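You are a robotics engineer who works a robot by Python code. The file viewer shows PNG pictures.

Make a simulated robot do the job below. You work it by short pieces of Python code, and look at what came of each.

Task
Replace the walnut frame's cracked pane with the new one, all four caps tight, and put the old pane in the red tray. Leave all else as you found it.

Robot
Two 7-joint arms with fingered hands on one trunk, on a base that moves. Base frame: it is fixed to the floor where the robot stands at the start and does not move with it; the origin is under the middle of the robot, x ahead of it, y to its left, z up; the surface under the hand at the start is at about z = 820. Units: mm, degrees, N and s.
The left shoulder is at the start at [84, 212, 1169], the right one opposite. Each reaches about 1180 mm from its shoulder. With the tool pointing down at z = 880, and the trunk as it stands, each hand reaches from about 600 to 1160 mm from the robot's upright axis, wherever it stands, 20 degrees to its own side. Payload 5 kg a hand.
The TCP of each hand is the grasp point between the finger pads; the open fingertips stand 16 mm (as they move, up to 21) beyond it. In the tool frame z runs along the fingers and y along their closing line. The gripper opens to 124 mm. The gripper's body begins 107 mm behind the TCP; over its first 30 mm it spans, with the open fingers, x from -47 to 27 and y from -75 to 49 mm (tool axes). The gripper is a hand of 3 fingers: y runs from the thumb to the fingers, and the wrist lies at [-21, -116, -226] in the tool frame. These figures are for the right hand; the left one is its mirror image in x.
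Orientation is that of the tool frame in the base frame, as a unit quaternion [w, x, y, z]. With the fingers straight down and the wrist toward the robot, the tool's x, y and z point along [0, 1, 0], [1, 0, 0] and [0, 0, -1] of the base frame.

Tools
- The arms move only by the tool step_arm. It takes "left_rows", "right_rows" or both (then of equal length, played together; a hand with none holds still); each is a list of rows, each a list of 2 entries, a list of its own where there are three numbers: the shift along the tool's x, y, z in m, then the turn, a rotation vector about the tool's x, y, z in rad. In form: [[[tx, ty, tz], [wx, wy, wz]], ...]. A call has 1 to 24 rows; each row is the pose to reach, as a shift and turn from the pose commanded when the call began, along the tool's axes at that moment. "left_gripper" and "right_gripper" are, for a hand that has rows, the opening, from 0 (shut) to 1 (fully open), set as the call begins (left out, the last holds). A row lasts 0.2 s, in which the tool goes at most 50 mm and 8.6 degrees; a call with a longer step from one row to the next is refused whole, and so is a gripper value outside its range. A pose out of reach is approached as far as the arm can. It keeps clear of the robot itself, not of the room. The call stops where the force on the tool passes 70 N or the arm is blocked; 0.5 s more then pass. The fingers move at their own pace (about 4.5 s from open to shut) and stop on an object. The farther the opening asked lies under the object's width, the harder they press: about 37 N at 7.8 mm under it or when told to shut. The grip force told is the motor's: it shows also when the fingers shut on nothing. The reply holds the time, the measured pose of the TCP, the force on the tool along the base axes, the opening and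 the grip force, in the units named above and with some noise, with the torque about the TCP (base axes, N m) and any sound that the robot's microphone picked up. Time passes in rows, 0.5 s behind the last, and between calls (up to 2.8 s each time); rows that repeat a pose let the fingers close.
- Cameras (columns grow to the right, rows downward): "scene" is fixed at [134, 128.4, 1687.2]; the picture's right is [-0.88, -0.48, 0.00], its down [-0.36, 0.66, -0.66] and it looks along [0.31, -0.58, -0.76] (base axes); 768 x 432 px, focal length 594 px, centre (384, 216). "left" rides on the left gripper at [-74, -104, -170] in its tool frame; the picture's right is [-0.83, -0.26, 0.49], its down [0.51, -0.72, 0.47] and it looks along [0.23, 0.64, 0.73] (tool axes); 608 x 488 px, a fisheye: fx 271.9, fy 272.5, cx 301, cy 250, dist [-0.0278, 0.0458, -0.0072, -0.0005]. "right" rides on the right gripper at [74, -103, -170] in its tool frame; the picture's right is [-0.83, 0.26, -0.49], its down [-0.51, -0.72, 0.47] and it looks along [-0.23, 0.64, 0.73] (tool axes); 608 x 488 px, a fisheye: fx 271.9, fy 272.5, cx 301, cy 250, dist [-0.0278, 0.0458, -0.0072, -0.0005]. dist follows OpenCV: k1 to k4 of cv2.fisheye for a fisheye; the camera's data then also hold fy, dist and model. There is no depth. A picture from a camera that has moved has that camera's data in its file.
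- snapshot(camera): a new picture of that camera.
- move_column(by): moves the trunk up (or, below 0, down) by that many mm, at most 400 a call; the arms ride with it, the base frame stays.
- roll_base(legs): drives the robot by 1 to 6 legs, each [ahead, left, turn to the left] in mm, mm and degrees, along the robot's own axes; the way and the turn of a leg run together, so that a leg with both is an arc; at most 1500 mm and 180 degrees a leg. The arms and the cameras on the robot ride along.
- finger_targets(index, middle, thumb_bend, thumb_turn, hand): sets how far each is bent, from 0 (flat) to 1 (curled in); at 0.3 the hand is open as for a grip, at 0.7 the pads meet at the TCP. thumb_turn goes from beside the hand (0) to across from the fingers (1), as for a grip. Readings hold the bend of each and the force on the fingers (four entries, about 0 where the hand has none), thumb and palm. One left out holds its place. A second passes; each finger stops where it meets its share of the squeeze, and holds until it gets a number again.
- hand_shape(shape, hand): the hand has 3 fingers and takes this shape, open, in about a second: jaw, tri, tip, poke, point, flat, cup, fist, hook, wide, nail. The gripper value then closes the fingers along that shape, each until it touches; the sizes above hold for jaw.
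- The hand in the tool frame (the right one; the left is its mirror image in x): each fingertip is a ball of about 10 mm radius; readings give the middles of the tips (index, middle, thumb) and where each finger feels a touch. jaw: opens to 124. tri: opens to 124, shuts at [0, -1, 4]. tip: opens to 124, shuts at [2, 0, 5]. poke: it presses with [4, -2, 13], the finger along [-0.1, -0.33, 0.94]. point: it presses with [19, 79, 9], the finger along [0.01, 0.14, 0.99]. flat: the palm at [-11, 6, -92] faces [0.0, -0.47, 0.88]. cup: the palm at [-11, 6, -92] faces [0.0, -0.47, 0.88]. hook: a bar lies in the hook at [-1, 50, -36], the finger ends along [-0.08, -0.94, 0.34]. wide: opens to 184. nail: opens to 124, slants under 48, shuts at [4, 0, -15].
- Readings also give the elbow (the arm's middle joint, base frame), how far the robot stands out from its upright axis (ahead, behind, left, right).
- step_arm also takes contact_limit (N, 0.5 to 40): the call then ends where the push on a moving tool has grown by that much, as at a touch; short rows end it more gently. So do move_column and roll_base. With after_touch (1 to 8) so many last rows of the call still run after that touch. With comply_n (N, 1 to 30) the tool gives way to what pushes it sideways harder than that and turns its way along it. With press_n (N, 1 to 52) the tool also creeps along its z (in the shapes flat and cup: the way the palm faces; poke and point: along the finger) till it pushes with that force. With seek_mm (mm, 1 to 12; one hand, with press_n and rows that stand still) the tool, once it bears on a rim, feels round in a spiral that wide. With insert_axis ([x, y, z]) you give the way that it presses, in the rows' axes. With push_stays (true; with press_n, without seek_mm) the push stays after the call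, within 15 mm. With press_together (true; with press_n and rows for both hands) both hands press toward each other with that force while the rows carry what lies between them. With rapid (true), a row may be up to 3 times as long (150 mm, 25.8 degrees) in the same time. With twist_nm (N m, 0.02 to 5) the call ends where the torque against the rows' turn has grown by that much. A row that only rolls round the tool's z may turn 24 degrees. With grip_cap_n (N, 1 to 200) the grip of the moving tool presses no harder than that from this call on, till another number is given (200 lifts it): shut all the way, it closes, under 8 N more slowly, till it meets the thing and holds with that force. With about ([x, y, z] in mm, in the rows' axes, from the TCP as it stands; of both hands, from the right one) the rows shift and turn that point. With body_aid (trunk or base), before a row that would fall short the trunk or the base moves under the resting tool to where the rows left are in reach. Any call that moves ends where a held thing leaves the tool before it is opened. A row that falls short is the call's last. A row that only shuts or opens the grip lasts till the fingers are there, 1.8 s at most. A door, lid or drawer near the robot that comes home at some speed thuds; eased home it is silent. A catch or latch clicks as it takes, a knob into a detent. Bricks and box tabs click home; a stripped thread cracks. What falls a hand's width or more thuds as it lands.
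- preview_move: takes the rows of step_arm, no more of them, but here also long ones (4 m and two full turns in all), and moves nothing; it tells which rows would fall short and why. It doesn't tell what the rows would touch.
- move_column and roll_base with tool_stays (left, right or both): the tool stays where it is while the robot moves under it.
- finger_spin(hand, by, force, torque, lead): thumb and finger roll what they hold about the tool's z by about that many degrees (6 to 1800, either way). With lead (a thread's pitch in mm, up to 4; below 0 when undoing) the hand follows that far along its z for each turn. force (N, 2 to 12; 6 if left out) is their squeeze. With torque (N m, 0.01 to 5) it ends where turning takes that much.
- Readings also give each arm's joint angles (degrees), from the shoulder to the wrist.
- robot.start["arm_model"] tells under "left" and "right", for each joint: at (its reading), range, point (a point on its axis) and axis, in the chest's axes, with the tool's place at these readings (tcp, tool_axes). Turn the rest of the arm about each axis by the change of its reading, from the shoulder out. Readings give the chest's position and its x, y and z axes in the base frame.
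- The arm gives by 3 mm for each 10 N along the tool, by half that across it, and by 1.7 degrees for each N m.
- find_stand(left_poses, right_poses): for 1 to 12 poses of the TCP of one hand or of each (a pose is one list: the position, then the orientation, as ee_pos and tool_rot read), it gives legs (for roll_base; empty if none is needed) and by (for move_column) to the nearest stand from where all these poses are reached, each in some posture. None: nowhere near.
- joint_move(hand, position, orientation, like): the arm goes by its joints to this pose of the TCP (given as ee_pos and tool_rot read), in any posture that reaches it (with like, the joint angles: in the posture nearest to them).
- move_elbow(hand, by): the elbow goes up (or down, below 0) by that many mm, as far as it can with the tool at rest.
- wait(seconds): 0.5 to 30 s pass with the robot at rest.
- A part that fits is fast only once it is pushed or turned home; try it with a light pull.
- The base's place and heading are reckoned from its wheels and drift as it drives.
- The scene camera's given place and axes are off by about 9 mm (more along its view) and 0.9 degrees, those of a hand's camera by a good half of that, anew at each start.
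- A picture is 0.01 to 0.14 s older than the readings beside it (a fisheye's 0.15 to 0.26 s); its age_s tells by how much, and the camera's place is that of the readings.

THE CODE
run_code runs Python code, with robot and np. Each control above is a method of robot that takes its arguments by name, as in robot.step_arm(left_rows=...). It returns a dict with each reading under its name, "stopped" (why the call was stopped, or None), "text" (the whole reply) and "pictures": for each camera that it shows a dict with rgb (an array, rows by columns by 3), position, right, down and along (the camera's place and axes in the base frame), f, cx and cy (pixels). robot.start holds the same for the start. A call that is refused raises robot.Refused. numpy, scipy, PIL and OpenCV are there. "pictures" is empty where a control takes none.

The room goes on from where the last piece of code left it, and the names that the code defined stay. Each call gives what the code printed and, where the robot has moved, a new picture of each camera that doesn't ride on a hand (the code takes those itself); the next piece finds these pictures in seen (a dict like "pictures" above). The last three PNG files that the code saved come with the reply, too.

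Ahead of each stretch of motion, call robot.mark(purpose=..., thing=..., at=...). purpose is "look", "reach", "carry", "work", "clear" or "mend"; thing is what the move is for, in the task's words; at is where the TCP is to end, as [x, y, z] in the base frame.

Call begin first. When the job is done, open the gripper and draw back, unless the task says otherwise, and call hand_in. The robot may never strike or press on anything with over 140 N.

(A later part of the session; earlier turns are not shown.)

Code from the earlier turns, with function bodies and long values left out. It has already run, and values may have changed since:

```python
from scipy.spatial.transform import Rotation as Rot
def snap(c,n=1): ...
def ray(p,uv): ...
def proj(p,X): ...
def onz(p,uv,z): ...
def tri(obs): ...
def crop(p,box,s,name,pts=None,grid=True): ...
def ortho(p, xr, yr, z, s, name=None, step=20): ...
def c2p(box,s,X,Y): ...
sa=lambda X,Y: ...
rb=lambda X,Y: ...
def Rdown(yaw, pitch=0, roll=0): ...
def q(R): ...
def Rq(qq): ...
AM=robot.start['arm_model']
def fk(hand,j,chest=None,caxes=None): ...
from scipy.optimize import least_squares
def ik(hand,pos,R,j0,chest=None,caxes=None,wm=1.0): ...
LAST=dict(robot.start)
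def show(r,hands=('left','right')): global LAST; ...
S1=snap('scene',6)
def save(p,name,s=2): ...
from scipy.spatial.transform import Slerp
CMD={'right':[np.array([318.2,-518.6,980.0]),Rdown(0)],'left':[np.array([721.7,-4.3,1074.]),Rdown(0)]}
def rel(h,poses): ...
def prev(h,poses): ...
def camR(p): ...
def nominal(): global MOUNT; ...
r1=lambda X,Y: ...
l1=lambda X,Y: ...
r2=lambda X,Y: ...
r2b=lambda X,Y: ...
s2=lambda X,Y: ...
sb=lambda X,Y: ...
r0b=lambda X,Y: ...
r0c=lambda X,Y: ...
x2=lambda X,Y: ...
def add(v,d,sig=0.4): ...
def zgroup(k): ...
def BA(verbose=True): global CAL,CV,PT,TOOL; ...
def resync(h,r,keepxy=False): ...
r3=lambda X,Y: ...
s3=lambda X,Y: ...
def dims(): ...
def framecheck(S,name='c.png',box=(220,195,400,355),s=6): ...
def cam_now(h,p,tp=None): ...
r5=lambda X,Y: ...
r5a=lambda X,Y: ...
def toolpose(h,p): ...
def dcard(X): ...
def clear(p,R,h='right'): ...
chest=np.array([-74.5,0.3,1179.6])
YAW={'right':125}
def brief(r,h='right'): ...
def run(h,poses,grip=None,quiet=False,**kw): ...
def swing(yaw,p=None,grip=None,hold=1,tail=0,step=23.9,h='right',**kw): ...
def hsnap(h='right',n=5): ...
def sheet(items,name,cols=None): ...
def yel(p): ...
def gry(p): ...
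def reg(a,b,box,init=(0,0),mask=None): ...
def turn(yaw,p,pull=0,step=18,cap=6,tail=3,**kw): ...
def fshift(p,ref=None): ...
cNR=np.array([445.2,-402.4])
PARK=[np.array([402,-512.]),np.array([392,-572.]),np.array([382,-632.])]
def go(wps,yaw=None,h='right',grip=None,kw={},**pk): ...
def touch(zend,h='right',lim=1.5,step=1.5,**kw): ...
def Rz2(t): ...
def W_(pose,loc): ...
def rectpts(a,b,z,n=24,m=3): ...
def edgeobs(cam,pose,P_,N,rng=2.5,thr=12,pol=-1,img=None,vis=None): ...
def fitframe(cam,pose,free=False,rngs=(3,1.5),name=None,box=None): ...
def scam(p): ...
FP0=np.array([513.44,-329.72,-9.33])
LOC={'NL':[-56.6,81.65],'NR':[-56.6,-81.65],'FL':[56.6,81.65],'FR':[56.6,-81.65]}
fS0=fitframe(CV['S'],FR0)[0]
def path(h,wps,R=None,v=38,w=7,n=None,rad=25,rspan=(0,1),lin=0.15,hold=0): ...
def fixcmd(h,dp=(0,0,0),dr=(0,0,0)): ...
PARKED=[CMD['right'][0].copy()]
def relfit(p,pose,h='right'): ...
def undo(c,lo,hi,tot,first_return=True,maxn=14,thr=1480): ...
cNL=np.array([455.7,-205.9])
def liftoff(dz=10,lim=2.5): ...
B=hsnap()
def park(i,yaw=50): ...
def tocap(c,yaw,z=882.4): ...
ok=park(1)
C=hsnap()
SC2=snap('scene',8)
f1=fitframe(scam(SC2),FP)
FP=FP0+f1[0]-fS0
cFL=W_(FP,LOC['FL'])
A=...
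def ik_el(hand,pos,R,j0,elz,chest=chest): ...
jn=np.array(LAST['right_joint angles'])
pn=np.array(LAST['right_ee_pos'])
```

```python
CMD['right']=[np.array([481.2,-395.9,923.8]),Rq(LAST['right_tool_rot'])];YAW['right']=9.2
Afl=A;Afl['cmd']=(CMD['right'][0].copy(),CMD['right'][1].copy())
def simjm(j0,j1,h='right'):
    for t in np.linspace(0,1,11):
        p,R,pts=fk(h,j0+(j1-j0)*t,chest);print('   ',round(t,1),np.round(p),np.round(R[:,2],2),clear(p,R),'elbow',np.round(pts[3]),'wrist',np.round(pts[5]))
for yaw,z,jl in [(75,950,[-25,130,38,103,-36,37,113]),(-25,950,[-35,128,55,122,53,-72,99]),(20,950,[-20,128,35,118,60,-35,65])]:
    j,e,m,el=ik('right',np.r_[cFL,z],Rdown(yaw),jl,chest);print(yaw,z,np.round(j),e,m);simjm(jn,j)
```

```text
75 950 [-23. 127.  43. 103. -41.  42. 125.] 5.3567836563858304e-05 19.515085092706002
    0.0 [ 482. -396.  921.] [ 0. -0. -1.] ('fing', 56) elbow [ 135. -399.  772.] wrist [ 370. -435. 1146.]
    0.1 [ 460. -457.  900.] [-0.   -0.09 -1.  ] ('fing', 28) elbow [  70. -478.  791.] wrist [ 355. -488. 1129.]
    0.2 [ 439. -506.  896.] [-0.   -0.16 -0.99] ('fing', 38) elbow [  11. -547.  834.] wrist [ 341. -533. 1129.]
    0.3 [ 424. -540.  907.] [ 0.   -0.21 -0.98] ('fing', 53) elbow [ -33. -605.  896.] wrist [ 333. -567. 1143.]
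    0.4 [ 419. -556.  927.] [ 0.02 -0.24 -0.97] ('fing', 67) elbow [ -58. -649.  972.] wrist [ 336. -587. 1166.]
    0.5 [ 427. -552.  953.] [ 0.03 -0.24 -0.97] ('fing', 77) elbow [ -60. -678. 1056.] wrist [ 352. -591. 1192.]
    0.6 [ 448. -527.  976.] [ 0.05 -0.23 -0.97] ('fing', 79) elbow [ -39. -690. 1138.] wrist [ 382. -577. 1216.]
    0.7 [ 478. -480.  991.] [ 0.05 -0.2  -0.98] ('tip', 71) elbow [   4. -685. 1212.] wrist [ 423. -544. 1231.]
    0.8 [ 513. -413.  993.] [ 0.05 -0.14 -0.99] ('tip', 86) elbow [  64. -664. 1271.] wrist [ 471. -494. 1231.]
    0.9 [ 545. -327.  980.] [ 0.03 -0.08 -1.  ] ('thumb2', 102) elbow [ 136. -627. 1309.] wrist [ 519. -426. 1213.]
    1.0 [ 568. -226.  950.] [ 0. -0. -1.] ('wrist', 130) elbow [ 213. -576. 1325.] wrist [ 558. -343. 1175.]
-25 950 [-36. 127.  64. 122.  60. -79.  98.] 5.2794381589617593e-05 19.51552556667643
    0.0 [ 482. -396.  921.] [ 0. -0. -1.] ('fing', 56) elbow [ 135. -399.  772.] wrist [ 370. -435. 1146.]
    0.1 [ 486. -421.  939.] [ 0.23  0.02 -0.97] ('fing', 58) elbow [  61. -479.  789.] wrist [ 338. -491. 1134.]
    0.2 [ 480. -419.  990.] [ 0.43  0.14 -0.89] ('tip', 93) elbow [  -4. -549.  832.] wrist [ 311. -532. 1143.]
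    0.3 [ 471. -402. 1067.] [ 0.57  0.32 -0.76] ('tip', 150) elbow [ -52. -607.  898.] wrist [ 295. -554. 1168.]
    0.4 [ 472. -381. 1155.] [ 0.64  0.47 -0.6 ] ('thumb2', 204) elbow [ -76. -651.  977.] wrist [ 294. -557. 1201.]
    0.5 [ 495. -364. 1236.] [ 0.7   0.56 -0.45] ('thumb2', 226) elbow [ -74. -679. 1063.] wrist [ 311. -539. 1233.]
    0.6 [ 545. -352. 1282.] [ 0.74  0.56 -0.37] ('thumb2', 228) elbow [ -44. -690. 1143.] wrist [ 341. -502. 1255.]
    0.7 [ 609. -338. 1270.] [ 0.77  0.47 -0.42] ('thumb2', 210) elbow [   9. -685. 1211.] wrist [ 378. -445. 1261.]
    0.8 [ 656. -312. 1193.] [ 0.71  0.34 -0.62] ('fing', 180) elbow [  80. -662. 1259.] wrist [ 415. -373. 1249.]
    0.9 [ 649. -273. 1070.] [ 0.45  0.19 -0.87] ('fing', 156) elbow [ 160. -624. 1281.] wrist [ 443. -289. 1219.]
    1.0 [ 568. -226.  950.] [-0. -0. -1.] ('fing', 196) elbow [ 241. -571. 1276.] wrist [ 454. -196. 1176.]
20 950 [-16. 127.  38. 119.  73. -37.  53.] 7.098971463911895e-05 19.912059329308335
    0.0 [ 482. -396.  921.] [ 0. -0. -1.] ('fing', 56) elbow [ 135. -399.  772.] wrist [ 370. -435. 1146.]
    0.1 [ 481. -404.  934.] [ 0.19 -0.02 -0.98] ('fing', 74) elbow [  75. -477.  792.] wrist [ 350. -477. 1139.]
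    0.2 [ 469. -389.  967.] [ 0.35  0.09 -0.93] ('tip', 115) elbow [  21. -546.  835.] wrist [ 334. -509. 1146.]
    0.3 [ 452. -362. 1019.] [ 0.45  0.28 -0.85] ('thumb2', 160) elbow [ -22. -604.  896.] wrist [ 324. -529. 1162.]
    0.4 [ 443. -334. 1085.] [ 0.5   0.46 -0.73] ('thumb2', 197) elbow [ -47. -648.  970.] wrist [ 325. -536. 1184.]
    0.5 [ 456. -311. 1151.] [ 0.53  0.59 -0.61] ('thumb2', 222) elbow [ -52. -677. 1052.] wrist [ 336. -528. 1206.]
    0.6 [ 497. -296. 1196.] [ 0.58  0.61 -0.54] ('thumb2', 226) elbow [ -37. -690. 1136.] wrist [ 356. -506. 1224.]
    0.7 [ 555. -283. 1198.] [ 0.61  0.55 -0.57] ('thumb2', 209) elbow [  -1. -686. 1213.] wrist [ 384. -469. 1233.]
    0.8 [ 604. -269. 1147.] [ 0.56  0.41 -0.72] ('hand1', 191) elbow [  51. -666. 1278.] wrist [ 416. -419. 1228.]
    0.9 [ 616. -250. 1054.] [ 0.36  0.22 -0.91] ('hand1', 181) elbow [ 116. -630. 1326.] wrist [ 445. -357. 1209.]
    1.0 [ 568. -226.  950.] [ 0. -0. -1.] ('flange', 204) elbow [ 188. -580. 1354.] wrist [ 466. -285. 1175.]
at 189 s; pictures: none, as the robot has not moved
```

```python
for yaw,z,jl in [(45,940,[-14,135,20,111,0,5,110]),(55,940,[-16,134,23,108,-26,19,126]),(35,940,[-12,138,20,115,40,-12,80]),(45,940,[-14,135,20,111,60,-10,55])]:
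    j,e,m,el=ik('right',np.r_[cFL,z],Rdown(yaw),jl,chest,wm=0);print(yaw,z,np.round(j),e,m);simjm(jn,j)
```

```text
45 940 [ -5. 147.  11. 113.  -4.  11. 121.] 0.0001399119600898415 7.799735496405447e-05
    0.0 [ 482. -396.  921.] [ 0. -0. -1.] ('fing', 56) elbow [ 135. -399.  772.] wrist [ 370. -435. 1146.]
    0.1 [ 477. -430.  923.] [ 0.07 -0.1  -0.99] ('fing', 46) elbow [  80. -490.  803.] wrist [ 360. -470. 1146.]
    0.2 [ 467. -445.  931.] [ 0.12 -0.13 -0.98] ('tip', 53) elbow [  30. -567.  859.] wrist [ 354. -496. 1154.]
    0.3 [ 454. -445.  944.] [ 0.14 -0.12 -0.98] ('tip', 73) elbow [  -7. -628.  936.] wrist [ 353. -513. 1167.]
    0.4 [ 444. -432.  960.] [ 0.13 -0.07 -0.99] ('tip', 99) elbow [ -28. -669. 1028.] wrist [ 359. -519. 1184.]
    0.5 [ 440. -408.  979.] [ 0.1  -0.01 -1.  ] ('tip', 125) elbow [ -28. -688. 1127.] wrist [ 373. -515. 1200.]
    0.6 [ 446. -377.  995.] [ 0.06  0.05 -1.  ] ('tip', 150) elbow [  -8. -685. 1225.] wrist [ 393. -498. 1212.]
    0.7 [ 466. -340. 1003.] [ 0.02  0.09 -1.  ] ('thumb2', 158) elbow [  31. -660. 1315.] wrist [ 419. -470. 1217.]
    0.8 [ 496. -301.  999.] [-0.    0.1  -0.99] ('thumb2', 160) elbow [  85. -613. 1389.] wrist [ 448. -430. 1212.]
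    0.9 [ 533. -261.  978.] [-0.01  0.08 -1.  ] ('flange', 163) elbow [ 149. -548. 1442.] wrist [ 477. -381. 1195.]
    1.0 [ 568. -226.  940.] [ 0. -0. -1.] ('wrist', 172) elbow [ 214. -466. 1471.] wrist [ 501. -322. 1165.]
55 940 [-10. 138.  21. 110. -29.  20. 134.] 0.001243809990394109 9.077849033105394
    0.0 [ 482. -396.  921.] [ 0. -0. -1.] ('fing', 56) elbow [ 135. -399.  772.] wrist [ 370. -435. 1146.]
    0.1 [ 474. -441.  916.] [ 0.05 -0.09 -0.99] ('fing', 35) elbow [  78. -484.  798.] wrist [ 359. -475. 1140.]
    0.2 [ 464. -470.  920.] [ 0.08 -0.15 -0.99] ('fing', 38) elbow [  27. -558.  848.] wrist [ 352. -506. 1145.]
    0.3 [ 456. -483.  931.] [ 0.1  -0.17 -0.98] ('fing', 52) elbow [ -13. -617.  917.] wrist [ 349. -529. 1157.]
    0.4 [ 451. -482.  947.] [ 0.11 -0.16 -0.98] ('tip', 67) elbow [ -35. -660. 1001.] wrist [ 354. -540. 1175.]
    0.5 [ 454. -467.  964.] [ 0.1  -0.13 -0.99] ('tip', 78) elbow [ -37. -684. 1092.] wrist [ 368. -538. 1193.]
    0.6 [ 464. -439.  980.] [ 0.08 -0.09 -0.99] ('tip', 89) elbow [ -18. -689. 1183.] wrist [ 391. -523. 1209.]
    0.7 [ 484. -399.  989.] [ 0.06 -0.05 -1.  ] ('tip', 108) elbow [  20. -675. 1267.] wrist [ 421. -494. 1217.]
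    0.8 [ 510. -349.  988.] [ 0.03 -0.02 -1.  ] ('thumb2', 120) elbow [  74. -641. 1337.] wrist [ 456. -452. 1214.]
    0.9 [ 540. -290.  972.] [ 0.01 -0.   -1.  ] ('thumb2', 139) elbow [ 139. -589. 1389.] wrist [ 490. -398. 1197.]
    1.0 [ 568. -226.  940.] [ 0. -0. -1.] ('wrist', 155) elbow [ 209. -522. 1419.] wrist [ 519. -333. 1165.]
35 940 [ -8. 137.  22. 116.  98. -17.  22.] 0.0011991807224021884 10.273386949819667
    0.0 [ 482. -396.  921.] [ 0. -0. -1.] ('fing', 56) elbow [ 135. -399.  772.] wrist [ 370. -435. 1146.]
    0.1 [ 475. -396.  931.] [ 0.17 -0.04 -0.98] ('tip', 86) elbow [  79. -483.  798.] wrist [ 357. -472. 1143.]
    0.2 [ 454. -373.  958.] [ 0.31  0.08 -0.95] ('thumb2', 135) elbow [  29. -556.  847.] wrist [ 346. -500. 1150.]
    0.3 [ 426. -340. 1004.] [ 0.37  0.3  -0.88] ('thumb2', 171) elbow [ -10. -616.  915.] wrist [ 342. -518. 1165.]
    0.4 [ 411. -308. 1067.] [ 0.38  0.51 -0.77] ('thumb2', 212) elbow [ -33. -659.  997.] wrist [ 346. -524. 1183.]
    0.5 [ 423. -282. 1132.] [ 0.39  0.66 -0.64] ('thumb2', 240) elbow [ -37. -684. 1087.] wrist [ 358. -518. 1201.]
    0.6 [ 470. -265. 1176.] [ 0.45  0.69 -0.56] ('wrist', 236) elbow [ -20. -690. 1178.] wrist [ 378. -500. 1215.]
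    0.7 [ 535. -255. 1176.] [ 0.52  0.61 -0.6 ] ('flange', 213) elbow [  15. -676. 1262.] wrist [ 405. -469. 1221.]
    0.8 [ 591. -248. 1125.] [ 0.5   0.45 -0.74] ('flange', 184) elbow [  67. -644. 1334.] wrist [ 434. -426. 1216.]
    0.9 [ 607. -240. 1036.] [ 0.32  0.23 -0.92] ('flange', 171) elbow [ 130. -595. 1388.] wrist [ 462. -372. 1198.]
    1.0 [ 568. -226.  940.] [ 0. -0. -1.] ('flange', 186) elbow [ 198. -530. 1421.] wrist [ 485. -309. 1165.]
45 940 [-12. 132.  27. 113. 116. -21.  -6.] 0.005644003474435946 14.682777065239122
    0.0 [ 482. -396.  921.] [ 0. -0. -1.] ('fing', 56) elbow [ 135. -399.  772.] wrist [ 370. -435. 1146.]
    0.1 [ 474. -393.  930.] [ 0.19 -0.03 -0.98] ('tip', 90) elbow [  77. -480.  795.] wrist [ 356. -475. 1139.]
    0.2 [ 452. -368.  960.] [ 0.35  0.13 -0.93] ('thumb2', 134) elbow [  25. -552.  841.] wrist [ 345. -507. 1144.]
    0.3 [ 426. -336. 1016.] [ 0.43  0.38 -0.82] ('thumb2', 172) elbow [ -15. -610.  906.] wrist [ 341. -529. 1157.]
    0.4 [ 415. -310. 1091.] [ 0.47  0.6  -0.65] ('thumb2', 213) elbow [ -39. -654.  984.] wrist [ 344. -539. 1175.]
    0.5 [ 438. -297. 1166.] [ 0.52  0.71 -0.48] ('thumb2', 233) elbow [ -43. -681. 1071.] wrist [ 357. -536. 1195.]
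    0.6 [ 498. -295. 1211.] [ 0.62  0.68 -0.4 ] ('thumb2', 220) elbow [ -27. -690. 1158.] wrist [ 379. -520. 1211.]
    0.7 [ 571. -295. 1201.] [ 0.69  0.54 -0.49] ('thumb2', 183) elbow [   9. -681. 1239.] wrist [ 408. -489. 1219.]
    0.8 [ 623. -288. 1134.] [ 0.62  0.35 -0.7 ] ('thumb2', 154) elbow [  62. -655. 1307.] wrist [ 441. -445. 1215.]
    0.9 [ 625. -266. 1034.] [ 0.37  0.16 -0.91] ('flange', 150) elbow [ 126. -612. 1358.] wrist [ 474. -389. 1198.]
    1.0 [ 568. -226.  940.] [ 0. -0. -1.] ('wrist', 172) elbow [ 196. -554. 1389.] wrist [ 501. -323. 1165.]
at 189 s; pictures: none, as the robot has not moved
```

```python
j,e,m,el=ik('right',np.r_[cFL,940],Rdown(50),[-11,136,20,111,-20,15,128],chest,wm=0);print(np.round(j),e,m)
robot.mark(purpose='reach',thing='far left cap',at=[float(cFL[0]),float(cFL[1]),882])
try:
    r=show(robot.joint_move(hand='right',position=[float(cFL[0]),float(cFL[1]),940.],orientation=q(Rdown(50)),like=[float(x) for x in j]),('right',))
    CMD['right']=[np.r_[cFL,940.],Rdown(50)];YAW['right']=50
    prev('right',path('right',[np.r_[cFL,882.4]],Rdown(-25)))
    prev('right',[(np.r_[cFL,882],Rdown(y)) for y in (-25,10,50,90,130,90,50,10,-25)])
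except robot.Refused as e: print('refused',e)
```

```text
[ -7. 142.  16. 111. -20.  15. 131.] 1.747219171845351e-05 4.782749070013921
t: 196.5 | right_ee_pos: [569.3, -225.9, 939.8] | right_tool_rot: [0.0, 0.34, 0.94, 0.001] | right_contact_force: [-0.4, -0.9, -0.8] | right_torque: [0.01, 0.01, 0.01] | right_gripper_width: 37.0 | right_grasp_force: 0.0 | right_shape: tip | right_bend: [0.57, 0.93, 0.59, 1.0] | right_finger forces: [0.0, 0.0, 0.0, 0.0, 0.0, 0.1] | right_fingertips: [[0.7, 28.9, 4.5], [-12.8, -4.8, -57.0], [0.4, -30.3, 3.8]] | right_joint angles: [-7.2, 142.8, 15.2, 111.2, -16.6, 15.1, 127.6] | right_elbow: [214.7, -492.3, 1449.3] | robot x, y, heading: [-141.3, 0.5, -0.1] | chest position: [-75.2, 0.3, 1180.7]

right hand would fall short: row 5, 6, 7, 8, 9, 10, 11, 12, 13, 14, 15, 16 (row 5: joint 2, 7 at its end (1 is at the shoulder); short by 3.0 mm and 3.0 degrees; another posture of the arm reaches the last pose; with body_aid the robot looks for a place from which the rows are in reach)
right fingertips at the last pose, as now bent (base frame): [[595.0, -237.0, 877.0], [558.0, -235.0, 939.0], [541.0, -213.0, 878.0]]
right hand would fall short: row 1, 2, 3, 8, 9 (row 1: joint 2, 7 at its end (1 is at the shoulder); short by 47.0 mm and 60.0 degrees; another posture of the arm reaches the last pose; with body_aid the robot looks for a place from which the rows are in reach)
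right fingertips at the last pose, as now bent (base frame): [[595.0, -237.0, 877.0], [558.0, -235.0, 939.0], [541.0, -213.0, 878.0]]
at 196 s; pictures: scene
```

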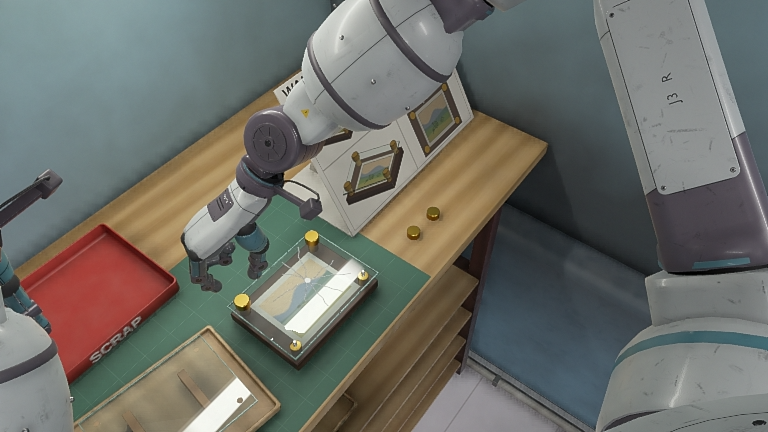

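```python
def ptxt(h,poses): return robot.preview_move(**{h+'_rows':rel(h,poses)})['text'].split('\n')[0]
for lo,hi in [(45,180),(40,170),(35,165),(30,160),(40,190),(20,150)]:
    print(lo,hi,ptxt('right',[(np.r_[cFL,883],Rdown(y)) for y in (lo,100,hi,100,lo,100)]))
```

```text
45 180 every row is in reach
40 170 every row is in reach
35 165 right hand would fall short: row 1 (row 1: joint 2, 7 at its end (1 is at the shoulder); short by 8.0 mm and 2.0 degrees; another posture of the arm reaches the last pose; with body_aid the robot looks for a place from which the rows are in reach)
30 160 right hand would fall short: row 1, 5 (row 1: joint 2, 7 at its end (1 is at the shoulder); short by 20.0 mm and 7.0 degrees; another posture of the arm reaches the last pose; with body_aid the robot looks for a place from which the rows are in reach)
40 190 every row is in reach
20 150 right hand would fall short: row 1, 2, 5, 6 (row 1: joint 2, 7 at its end (1 is at the shoulder); short by 29.0 mm and 16.0 degrees; another posture of the arm reaches the last pose; with body_aid the robot looks for a place from which the rows are in reach)
at 196 s; pictures: scene
```

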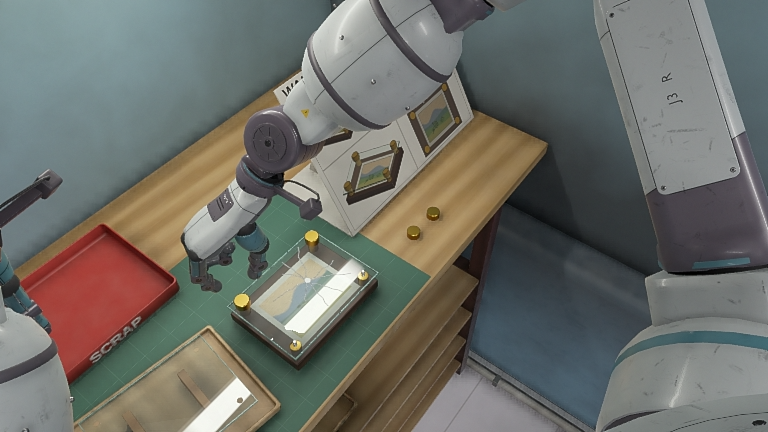

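```python
A=hsnap();SA=snap('scene',8);print(relfit(A,FP),fitframe(cam_now('right',A),FP),FP0+fitframe(scam(SA),FP)[0]-fS0)
print('card moved',reg(gry(S1),gry(SA),(325,140,375,225)))
r=go([np.r_[cFL,882.4]],yaw=47,v=20)
A=hsnap();
sheet([(A,(240,255,340,345),6,[proj(cam_now('right',A,A['cmd']),np.r_[cFL,877])])],'a.png',1)
if max(r['right_finger forces'])<2:
    robot.mark(purpose='work',thing='far left cap',at=[float(cFL[0]),float(cFL[1]),886])
    tot=undo(cFL,47,187,0,first_return=False,maxn=2)
SB=snap('scene',6);print(FP0+fitframe(scam(SB),FP)[0]-fS0)
```

```text
(array([ 498.74, -295.67,  -10.23]), 85, 85) (array([ 499.65, -296.33,   -9.96]), 65, 85) [ 497.83 -295.85  -10.2 ]
card moved [-0.03  0.04]
t 197.9 pos [568.2, -225.1, 882.3] d [ 0.3  0.4 -0.1] dr [0.2 0.3 0.1] F [0.0, -0.4, 0.0] T [0.0, 0.02, -0.02] w 37.0 ff [0.1, 0.0, 0.0, 0.0, 0.0, 0.1] 
    tips [[0.7, 28.9, 4.5], [-12.8, -4.8, -57.0], [0.4, -30.3, 3.8]] touch None j [-13.0, 143.0, 15.0, 111.0, -16.0, 8.0, 127.0] []
140 200.8 d [-0.9 -0.6  0.3] F [0.2, 0.3, 0.2] Tz -0.05 w 20.4 [[-0.9, 12.1, 5.3], None, [-1.2, -13.3, 3.3]] [-44.0, 146.0, 60.0, 82.0, -54.0, 100.0, 34.0]
280 207.3 d [ 0.3 -0.1 -0.1] F [1.6, -3.1, 1.5] Tz -0.01 w 19.1 [[1.4, 12.4, 5.1], None, [-0.1, -13.1, 4.8]] [-46.0, 146.0, 61.0, 82.0, -55.0, 101.0, 34.0]
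[ 497.98 -295.43   -9.96]
at 207 s; pictures: scene, a.png
```

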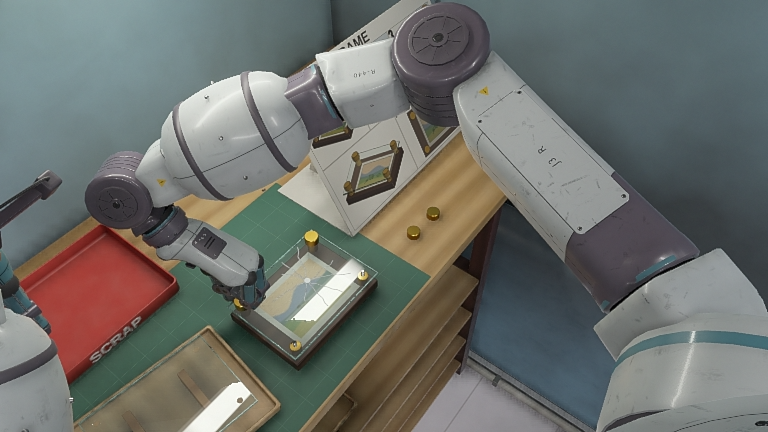

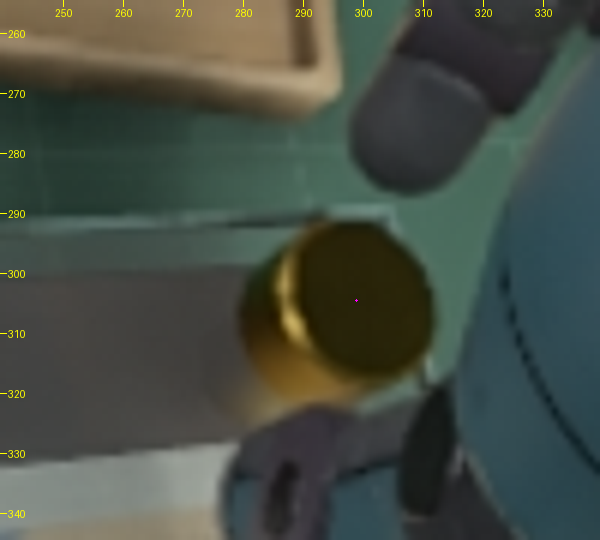

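```python
tot=undo(cFL,47,187,tot,maxn=11)
B=hsnap();SB=snap('scene',6);print(FP0+fitframe(scam(SB),FP)[0]-fS0)
if tot>=1480 and LAST.get('right_mean force',[0,0,-9])[2]>-1.3:
    robot.mark(purpose='carry',thing='far left cap',at=[690,-290,837])
    r=liftoff()
B2=hsnap()
sheet([(B,(240,255,340,345),6,None),(B2,(240,255,340,345),6,None)],'a.png')
```

```text
420 213.4 d [-0.1 -0.3 -0.3] F [-2.7, 0.6, -0.3] Tz -0.03 w 20.3 [[1.2, 10.8, 4.7], None, [0.1, -13.0, 4.6]] [-46.0, 146.0, 62.0, 82.0, -55.0, 101.0, 34.0]
560 219.6 d [-0.2 -0.6  1.4] F [-1.0, -2.6, 0.1] Tz -0.03 w 18.2 [[1.2, 11.5, 5.8], None, [0.1, -12.5, 4.8]] [-45.0, 146.0, 61.0, 82.0, -54.0, 101.0, 34.0]
700 225.7 d [ 1.1 -0.3  1.2] F [2.4, -2.0, 0.4] Tz 0.0 w 19.2 [[1.5, 11.7, 4.1], None, [0.2, -13.0, 5.6]] [-44.0, 146.0, 61.0, 82.0, -54.0, 101.0, 34.0]
840 231.7 d [ 0.3  1.2 -0.7] F [1.5, -0.4, -0.1] Tz -0.01 w 18.6 [[1.2, 12.2, 5.2], None, [0.1, -12.8, 4.1]] [-45.0, 146.0, 61.0, 82.0, -54.0, 101.0, 34.0]
980 238.4 d [0.6 1.4 1.4] F [1.6, 1.9, -0.1] Tz -0.01 w 21.0 [[2.3, 11.2, 4.4], None, [0.9, -13.1, 3.9]] [-45.0, 146.0, 61.0, 82.0, -54.0, 101.0, 34.0]
1120 244.6 d [-2.2  1.   1.9] F [2.1, 2.1, -0.1] Tz -0.02 w 20.3 [[2.1, 11.9, 5.4], None, [1.1, -11.4, 3.7]] [-45.0, 146.0, 61.0, 82.0, -54.0, 101.0, 34.0]
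1260 250.4 d [-0.7  0.7  0.4] F [0.1, 2.0, -0.1] Tz -0.02 w 16.8 [[2.2, 12.0, 5.0], None, [0.3, -11.7, 4.6]] [-45.0, 146.0, 62.0, 82.0, -54.0, 102.0, 34.0]
1400 257.2 d [-0.9  2.1  0.5] F [-2.5, 1.6, 0.0] Tz -0.04 w 19.1 [[2.4, 11.7, 6.2], None, [1.1, -11.5, 3.3]] [-46.0, 146.0, 63.0, 82.0, -55.0, 102.0, 35.0]
1540 264.8 d [-0.3  1.4  0. ] F [-0.3, 0.72, -0.42] Tz 0.0 w 23.2 [[1.3, 12.8, 6.0], None, [-0.9, -11.8, 2.9]] [-46.0, 146.0, 63.0, 82.0, -55.0, 102.0, 35.0]
free
[ 497.55 -295.18   -9.48]
t 266.0 pos [567.6, -225.9, 896.9] d [-0.3 -0.4  0.5] dr [ 0.2 -0.1  0.1] F [1.1, 0.1, -0.5] T [0.0, 0.01, -0.01] w 23.2 ff [3.9, 0.0, 0.0, 0.0, 4.0, 0.0] 
    tips [[1.7, 20.5, 4.7], [-11.6, -3.5, -71.0], [0.5, -20.9, 2.3]] touch [[3.1, 12.1, 5.1], None, [0.7, -12.2, 2.4]] j [-45.0, 145.0, 64.0, 82.0, -55.0, 103.0, 35.0] []
at 266 s; pictures: scene, a.png
```

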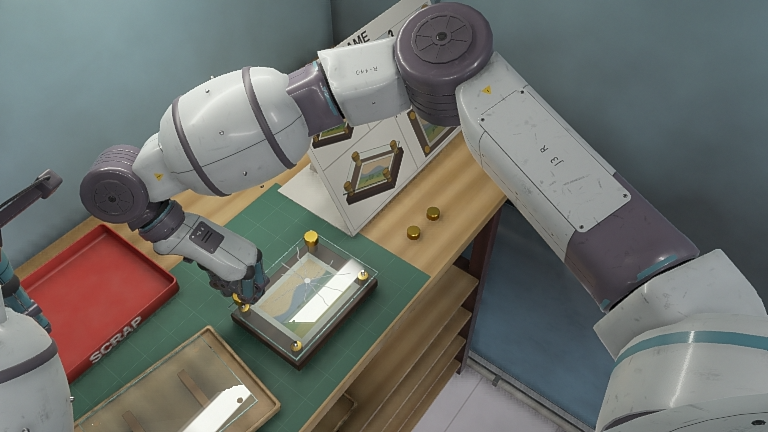

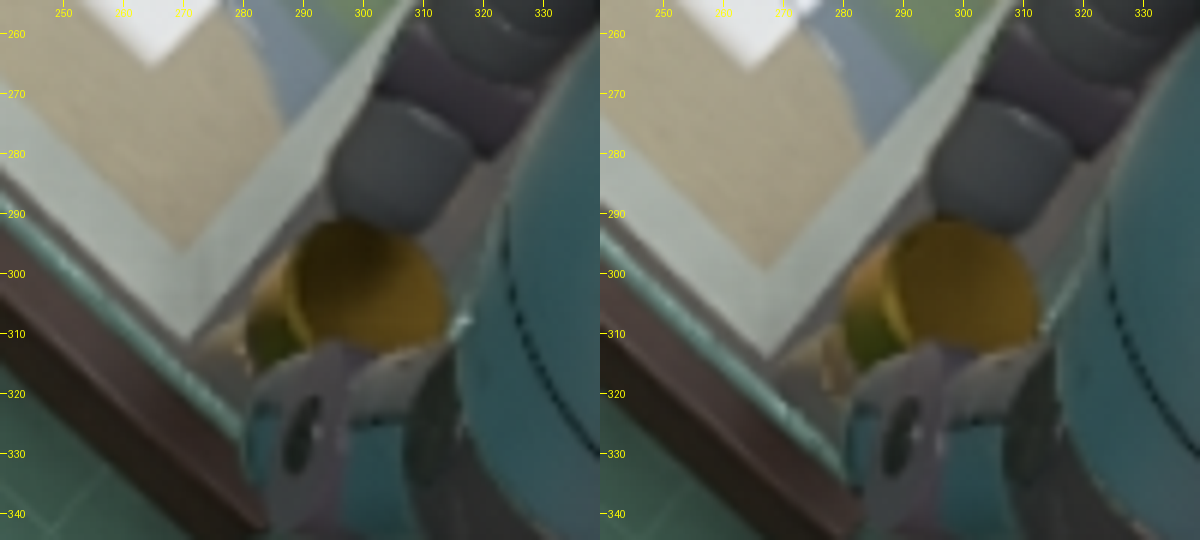

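```python
def simik(h,j,poses,p0=None,sub=3,w=None):
    j=np.array(j,float);rg=np.array(AM[h]['range']);w=np.ones(7) if w is None else np.array(w,float)
    for p,R in poses:
        for it in range(sub):
            pc,Rc,_=fk(h,j,chest);e=np.r_[p-pc,200*Rot.from_matrix(R@Rc.T).as_rotvec()]
            J=np.zeros((6,7))
            for i in range(7):
                jj=j.copy();jj[i]+=.05;pi,Ri,_=fk(h,jj,chest);J[:,i]=np.r_[pi-pc,200*Rot.from_matrix(Ri@Rc.T).as_rotvec()]/.05
            j=np.clip(j+w*(np.linalg.pinv(J*w,1e-4)@e)/(sub-it),rg[:,0],rg[:,1])
    return j
def pathfrom(h,p,yaw0,wps,yaw,**k):
    sv=CMD[h];CMD[h]=[np.array(p,float),Rdown(yaw0)];ps=path(h,wps,Rdown(yaw),**k);CMD[h]=sv;return ps
ps=pathfrom('right',np.r_[cNL,896],150,[np.r_[cNL,922],np.r_[PARK[1],912],np.r_[PARK[1],842.5]],50,w=8,rspan=(0.03,0.95))
print(np.round(simik('right',[-31,137,46,104,-37,74,64],ps)),'real [-4,72,37,106,-77,68,130]')
ps=pathfrom('right',np.r_[cNR,886],125,[np.r_[cNR,918],np.r_[PARK[0],905],np.r_[PARK[0],844]],70,v=24,rad=18,rspan=(0.1,0.9))
print(np.round(simik('right',[-10,134,7,100,-17,66,49],ps)),'real [9,121,-19,105,-7,41,71]')
ps=pathfrom('right',np.r_[PARK[0],837],70,[np.r_[PARK[0],925],[471,-241,925],[471,-241,882.5]],-18,w=8,rspan=(0.08,0.95))
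print(np.round(simik('right',[9,121,-19,105,-7,41,71],ps)),'real [-14,135,27,135,49,-59,117]')
PARK[2]=np.array([410,-452.]);p0=CMD['right'][0].copy()
for yaw,rs in [(50,(0.03,0.95)),(50,(0,0.7)),(70,(0,0.6)),(70,(0,0.95))]:
    ps=path('right',[np.r_[p0[:2],922],np.r_[PARK[2],912],np.r_[PARK[2],842.5]],Rdown(yaw),w=8,rspan=rs)
    print(yaw,rs,len(ps),np.round(simik('right',LAST['right_joint angles'],ps)))
```

```text
[ -3.  72.  36. 106. -77.  69. 130.] real [-4,72,37,106,-77,68,130]
[  9. 122. -19. 106.  -7.  41.  71.] real [9,121,-19,105,-7,41,71]
[ -8. 147.  16. 135.  47. -49. 129.] real [-14,135,27,135,49,-59,117]
50 (0.03, 0.95) 24 [-33.  85.  54. 117. -76.  49. 143.]
50 (0, 0.7) 24 [-29.  84.  50. 117. -76.  50. 144.]
70 (0, 0.6) 24 [-31.  90.  50. 111. -62.  57. 118.]
70 (0, 0.95) 22 [-34.  90.  54. 111. -62.  57. 118.]
at 266 s; pictures: none, as the robot has not moved
```

```python
FP=np.array([497.55,-295.18,-9.48]);cFR=W_(FP,LOC['FR']);print(cFR)
def swingp(c,y0,y1,z=883): return [(np.r_[c,z],Rdown(y)) for y in np.linspace(y0,y1,int(abs(y1-y0)/10)+2)[1:]]
def minclear(ps): 
    a=[clear(p,R) for p,R in ps];return min(a,key=lambda x:x[1])
j0=LAST['right_joint angles']
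for pk,yaw in [([655,-275],55),([655,-275],75),([650,-290],140),([410,-452],50)]:
    ps=path('right',[np.r_[p0[:2],915],np.r_[pk,908],np.r_[pk,842.5]],Rdown(yaw),w=8.4,rspan=(0,1),lin=0.5)
    j1=simik('right',j0,ps);print(pk,yaw,len(ps),np.round(j1),minclear(ps))
    for y1 in [40,-45]:
        ps2=pathfrom('right',np.r_[pk,838],yaw,[np.r_[pk,920],np.r_[cFR,920],np.r_[cFR,882.5]],y1,w=8,rspan=(0.08,0.95))
        j2=simik('right',j1,ps2);j3=simik('right',j2,swingp(cFR,y1,75));j4=simik('right',j3,swingp(cFR,75,-45))
        print('    ',y1,minclear(ps2),np.round(j2),np.round(j3),np.round(j4))
```

```text
[ 539.93 -385.04]
[655, -275] 55 20 [-36. 130.  45.  92. -48.  30. 138.] ('wrist', 30)
     40 ('wrist', 42) [-10. 114.  22. 110. -67.  28. 161.] [-27. 113.  42.  98. -43.  51. 110.] [ -7. 147.  -6. 123.  58. -27. 153.]
     -45 ('fing', 21) [ -7. 147.   6. 121.  63. -46. 130.] [-10. 138.   2.  98.   8.  41.  72.] [ -7. 147.   7. 121.  63. -46. 130.]
[655, -275] 75 17 [-44. 130.  56.  84. -41.  47. 113.] ('wrist', 28)
     40 ('wrist', 28) [-14. 110.  28. 110. -72.  31. 163.] [-29. 112.  45.  98. -45.  52. 111.] [ -66.  127.  136.  121. -156.  115.  172.]
     -45 ('fing', 21) [ -7. 147.   6. 121.  63. -46. 130.] [-10. 138.   2.  98.   8.  41.  72.] [ -7. 147.   7. 121.  63. -46. 130.]
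[650, -290] 140 7 [-52. 143.  64.  62. -43.  92.  57.] ('cam', 60)
     40 ('wrist', 18) [-24. 106.  42. 110. -78.  37. 166.] [-34. 111.  52.  98. -49.  54. 114.] [ -66.  127.  138.  123. -159.  115.  172.]
     -45 ('fing', 18) [ -30.  117.   48.  121. -125.   79.  -72.] [ -62.  111.   88.   91.  -58.   64. -172.] [ -66.  111.   91.  121. -132.   91.  -82.]
[410, -452] 50 21 [-34.  85.  54. 117. -76.  49. 143.] ('wrist', 53)
     40 ('thumb2', 44) [-36. 103.  56. 110. -81.  41. 167.] [-42. 109.  63.  98. -53.  56. 116.] [ -66.  128.  139.  127. -164.  115.  172.]
     -45 ('fing', 21) [ -66.  136.  124.  135. -164.  115.  172.] [-66. 107.  93.  98. -62.  63. 121.] [ -66.  134.  141.  134. -164.  115.  172.]
at 266 s; pictures: none, as the robot has not moved
```

```python
PARK[2]=np.array([650,-272.])
ps=path('right',[np.r_[p0[:2],915],np.r_[PARK[2],908],np.r_[PARK[2],842.5]],Rdown(55),w=8.4,rspan=(0,1),lin=0.3)
print(len(ps),minclear(ps),ptxt('right',ps))
print(ptxt('right',ps[1::2]+[(np.r_[PARK[2],915],Rdown(40)),(np.r_[cFR,915],Rdown(-30)),(np.r_[cFR,883],Rdown(-45)),(np.r_[cFR,883],Rdown(75)),(np.r_[cFR,883],Rdown(-45))]))
robot.mark(purpose='carry',thing='far left cap',at=[650,-272,838])
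r=run('right',ps);YAW['right']=55
if not r['stopped'] and r['right_gripper_width']>12 and np.linalg.norm(np.array(r['right_ee_pos'])-CMD['right'][0])<4:
    r=touch(834);PARKED.append(CMD['right'][0].copy())
C=hsnap();SC3=snap('scene',8);f1=fitframe(scam(SC3),FP);print(f1,FP0+f1[0]-fS0)
sheet([(C,(240,255,340,345),6,None)],'a.png')
p0=CMD['right'][0].copy()
ps2=path('right',[np.r_[p0[:2],920],np.r_[cFR,920],np.r_[cFR,882.4]],Rdown(-45),hold=1,w=8,rspan=(0.08,0.95))
print(len(ps2),minclear(ps2),ptxt('right',ps2+[(np.r_[cFR,883],Rdown(75)),(np.r_[cFR,883],Rdown(-45))][:24-len(ps2)]))
```

```text
22 ('wrist', 33) every row is in reach
every row is in reach
t 270.9 pos [649.7, -272.5, 844.2] d [-0.3 -0.5  1.7] dr [0.3 0.  0.1] F [0.4, -0.7, -1.4] T [-0.01, -0.03, 0.03] w 23.2 ff [3.9, 0.1, 0.1, 0.1, 4.0, 0.1] 
    tips [[1.7, 20.5, 4.7], [-11.6, -3.5, -71.0], [0.5, -20.9, 2.3]] touch [[2.1, 12.2, 5.0], None, [1.5, -12.2, 3.2]] j [-36.0, 129.0, 44.0, 93.0, -48.0, 30.0, 138.0] []
t 272.6 pos [649.8, -270.6, 837.3] d [-0.2  1.4  2.3] dr [ 0.2 -0.1  0.2] F [-0.2, 0.0, 1.3] T [-0.02, -0.02, 0.04] w 22.6 ff [4.6, 0.1, 0.0, 0.0, 4.6, 0.0] 
    tips [[1.7, 20.5, 4.7], [-11.6, -3.5, -71.0], [0.5, -20.9, 2.3]] touch [[1.4, 12.4, 5.1], None, [1.4, -11.6, 3.0]] j [-36.0, 130.0, 44.0, 93.0, -48.0, 29.0, 137.0] ["stopped in row 5 (right hand): the force on the tool changed by as much as was asked; the commanded pose now lies on the row's line, as far along as the tool got"]
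(array([ 497.77, -295.04,   -9.64]), 82, 84) [ 497.53 -295.23   -9.51]
22 ('fing', 21) right hand would fall short: row 10, 11, 12, 13, 14, 15, 16, 17, 18, 19, 20, 21, 22, 23 (row 10: joint 2, 7 at its end (1 is at the shoulder); short by 17.0 mm and 8.0 degrees; another posture of the arm reaches the last pose; with body_aid the robot looks for a place from which the rows are in reach)
at 273 s; pictures: scene, a.png
```

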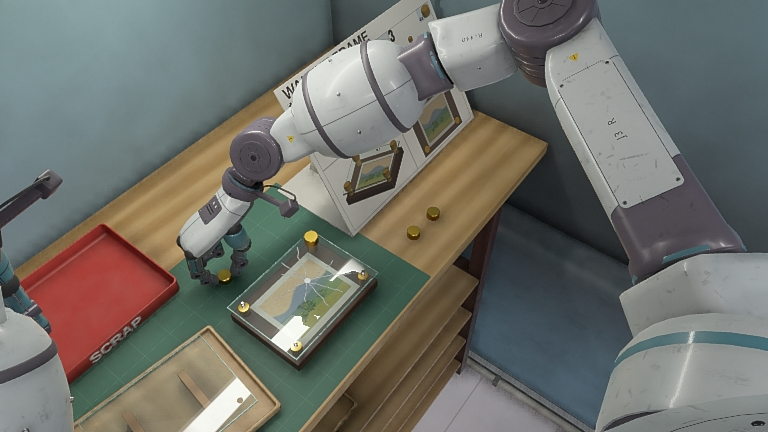

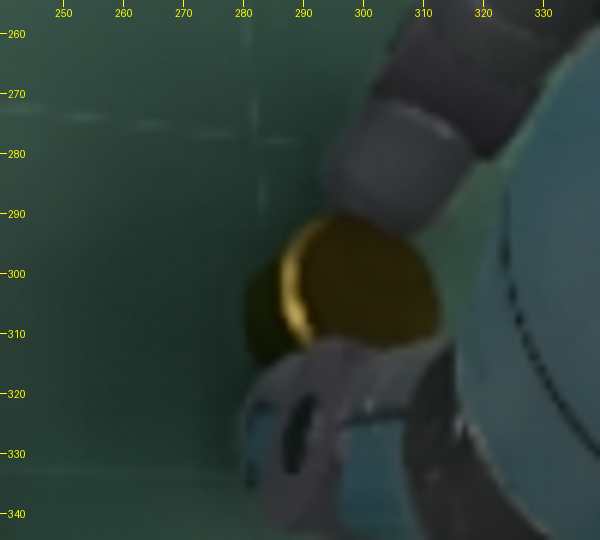

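```python
for y1,rs,zz in [(-45,(0.5,1),912),(-45,(0.35,1),912),(-45,(0.0,0.6),912),(20,(0.5,1),912),(40,(0.3,1),912)]:
    ps2=path('right',[np.r_[p0[:2],zz],np.r_[cFR,zz],np.r_[cFR,882.4]],Rdown(y1),n=20,rspan=rs)
    print(y1,rs,minclear(ps2),np.round(simik('right',LAST['right_joint angles'],ps2)),ptxt('right',ps2+[(np.r_[cFR,883],Rdown(y)) for y in(-45,75,-45,75)]))
```

```text
-45 (0.5, 1) ('fing', 21) [ -6. 147.  -0. 122.  63. -36. 139.] every row is in reach
-45 (0.35, 1) ('fing', 21) [ -6. 147.   2. 121.  63. -40. 135.] right hand would fall short: row 12, 13, 14, 15, 16, 17, 18, 19, 20, 21, 22 (row 12: joint 2, 7 at its end (1 is at the shoulder); short by 16.0 mm and 10.0 degrees; another posture of the arm reaches the last pose; with body_aid the robot looks for a place from which the rows are in reach)
-45 (0.0, 0.6) ('fing', 21) [ -7. 146.   8. 121.  63. -48. 128.] right hand would fall short: row 6, 7, 8, 9, 10, 11, 12, 13, 14, 15, 16, 17, 18, 19, 20, 21, 22 (row 6: joint 2, 7 at its end (1 is at the shoulder); short by 14.0 mm and 11.0 degrees; another posture of the arm reaches the last pose; with body_aid the robot looks for a place from which the rows are in reach)
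20 (0.5, 1) ('wrist', 44) [ -2. 142.  -6. 116. -47.  -3. 172.] every row is in reach
40 (0.3, 1) ('wrist', 44) [-10. 114.  22. 110. -67.  28. 161.] every row is in reach
at 273 s; pictures: scene
```

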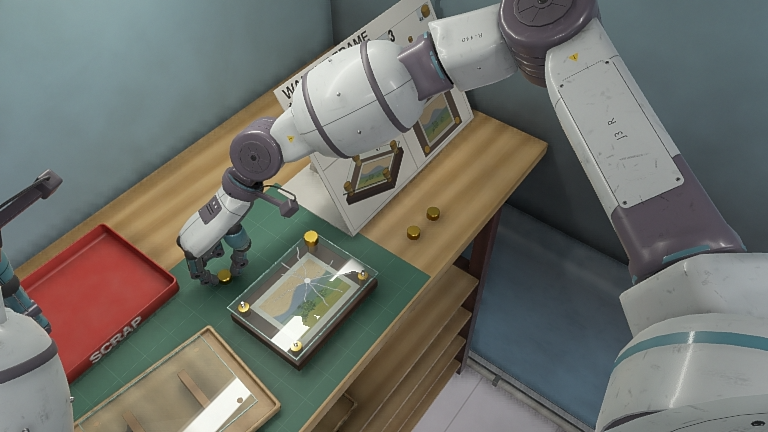

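```python
ps2=path('right',[np.r_[p0[:2],916],np.r_[cFR,916],np.r_[cFR,882.4]],Rdown(-45),n=22,rspan=(0.52,1),hold=1)
t=ptxt('right',ps2);print(t)
robot.mark(purpose='reach',thing='far right cap',at=[float(cFR[0]),float(cFR[1]),882])
if t.startswith('every'):
    try:
        r=run('right',ps2,grip=40/124);YAW['right']=-45
    except robot.Refused as e: print('refused',e)
A=hsnap();SA=snap('scene',6)
sheet([(A,(240,255,340,345),6,[proj(cam_now('right',A,A['cmd']),np.r_[cFR,877])])],'a.png',1);save(A,'b.png')
```

```text
every row is in reach
refused row 13 steps farther than a row can; nothing moved
at 273 s; pictures: scene, a.png, b.png
```

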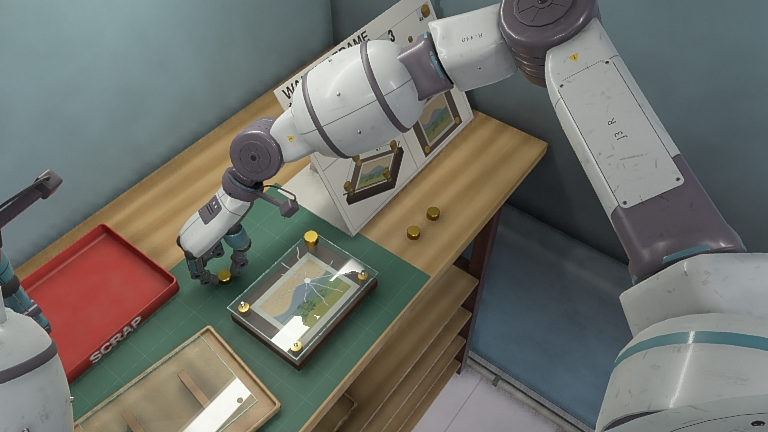

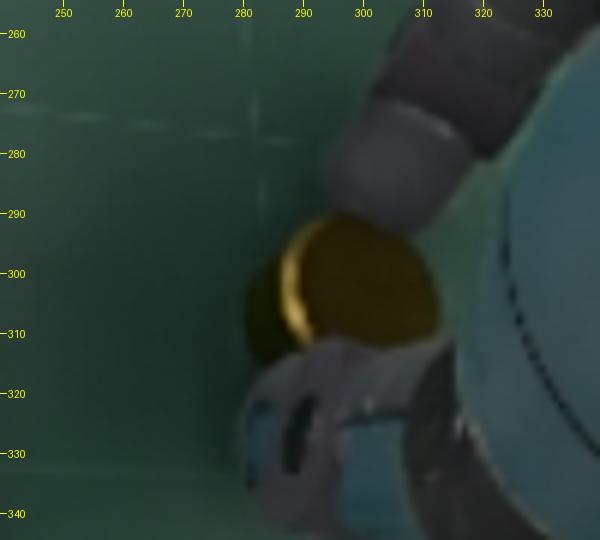

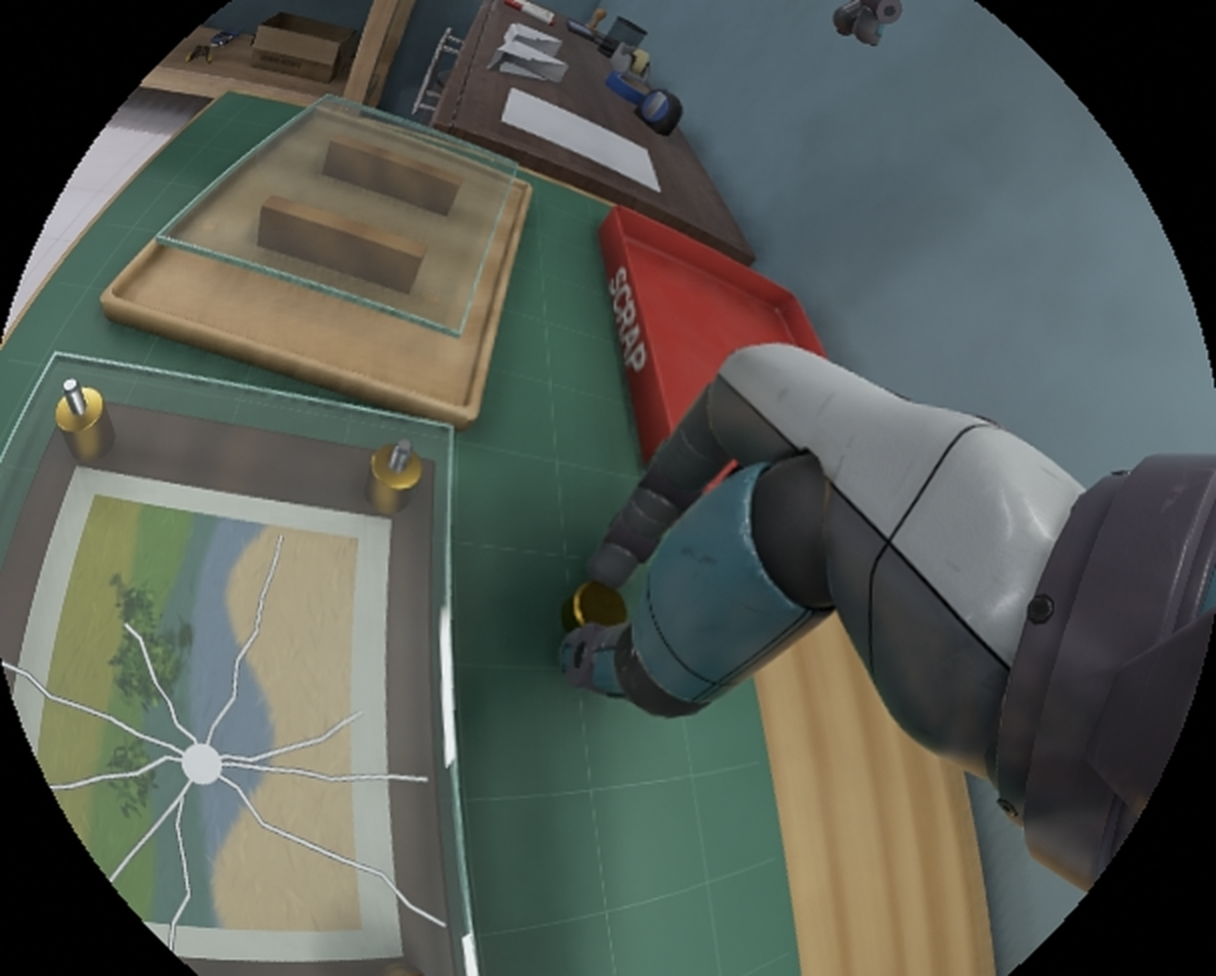

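```python
Cpark3=A
def path2(h,wps,R,rspan=(0,1),v=36,w=8.3,hold=0,rad=25,v0=9):
    d=[(CMD[h][0].copy(),CMD[h][1])]+path(h,wps,R,n=400,rspan=rspan,lin=1,rad=rad)
    P_=np.array([x[0] for x in d]);ds=np.linalg.norm(np.diff(P_,axis=0),axis=1);s=np.cumsum(ds)-ds/2;L=ds.sum()
    da=np.degrees([Rot.from_matrix(d[i][1].T@d[i+1][1]).magnitude() for i in range(400)])
    vv=np.minimum(v,np.minimum(np.sqrt(v0**2+2*12*s),np.sqrt(9+2*7*(L-s))))
    t=np.r_[0,np.cumsum(np.maximum(ds/vv,da/w))];n=int(np.ceil(t[-1]))
    u=np.interp(np.arange(1,n+1)/n*t[-1],t,np.arange(401));sl=Slerp(np.arange(401),Rot.from_matrix([x[1] for x in d]))
    return [d[0]]*hold+[(np.array([np.interp(x,np.arange(401),P_[:,k]) for k in range(3)]),sl(min(x,400)).as_matrix()) for x in u]
ps2=path2('right',[np.r_[p0[:2],916],np.r_[cFR,916],np.r_[cFR,882.4]],Rdown(-45),rspan=(0.52,0.98),hold=1)
t=ptxt('right',ps2);print(len(ps2),t)
if t.startswith('every'):
    r=run('right',ps2,grip=40/124);YAW['right']=-45
A=hsnap();SA=snap('scene',6)
sheet([(A,(240,255,340,345),6,[proj(cam_now('right',A,A['cmd']),np.r_[cFR,877])])],'a.png',1);save(A,'b.png')
```

```text
19 every row is in reach
t 279.4 pos [538.8, -385.8, 882.2] d [-1.1 -0.8 -0.2] dr [ 0.4  0.  -0.1] F [0.7, -0.5, 0.5] T [-0.04, -0.01, -0.02] w 41.8 ff [0.1, 0.0, 0.1, 0.0, 0.1, 0.0] 
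    tips [[0.5, 29.6, 5.1], [-13.0, -4.9, -56.2], [0.1, -30.7, 3.1]] touch None j [-11.0, 133.0, 19.0, 121.0, 61.0, -60.0, 121.0] []
at 279 s; pictures: scene, a.png, b.png
```

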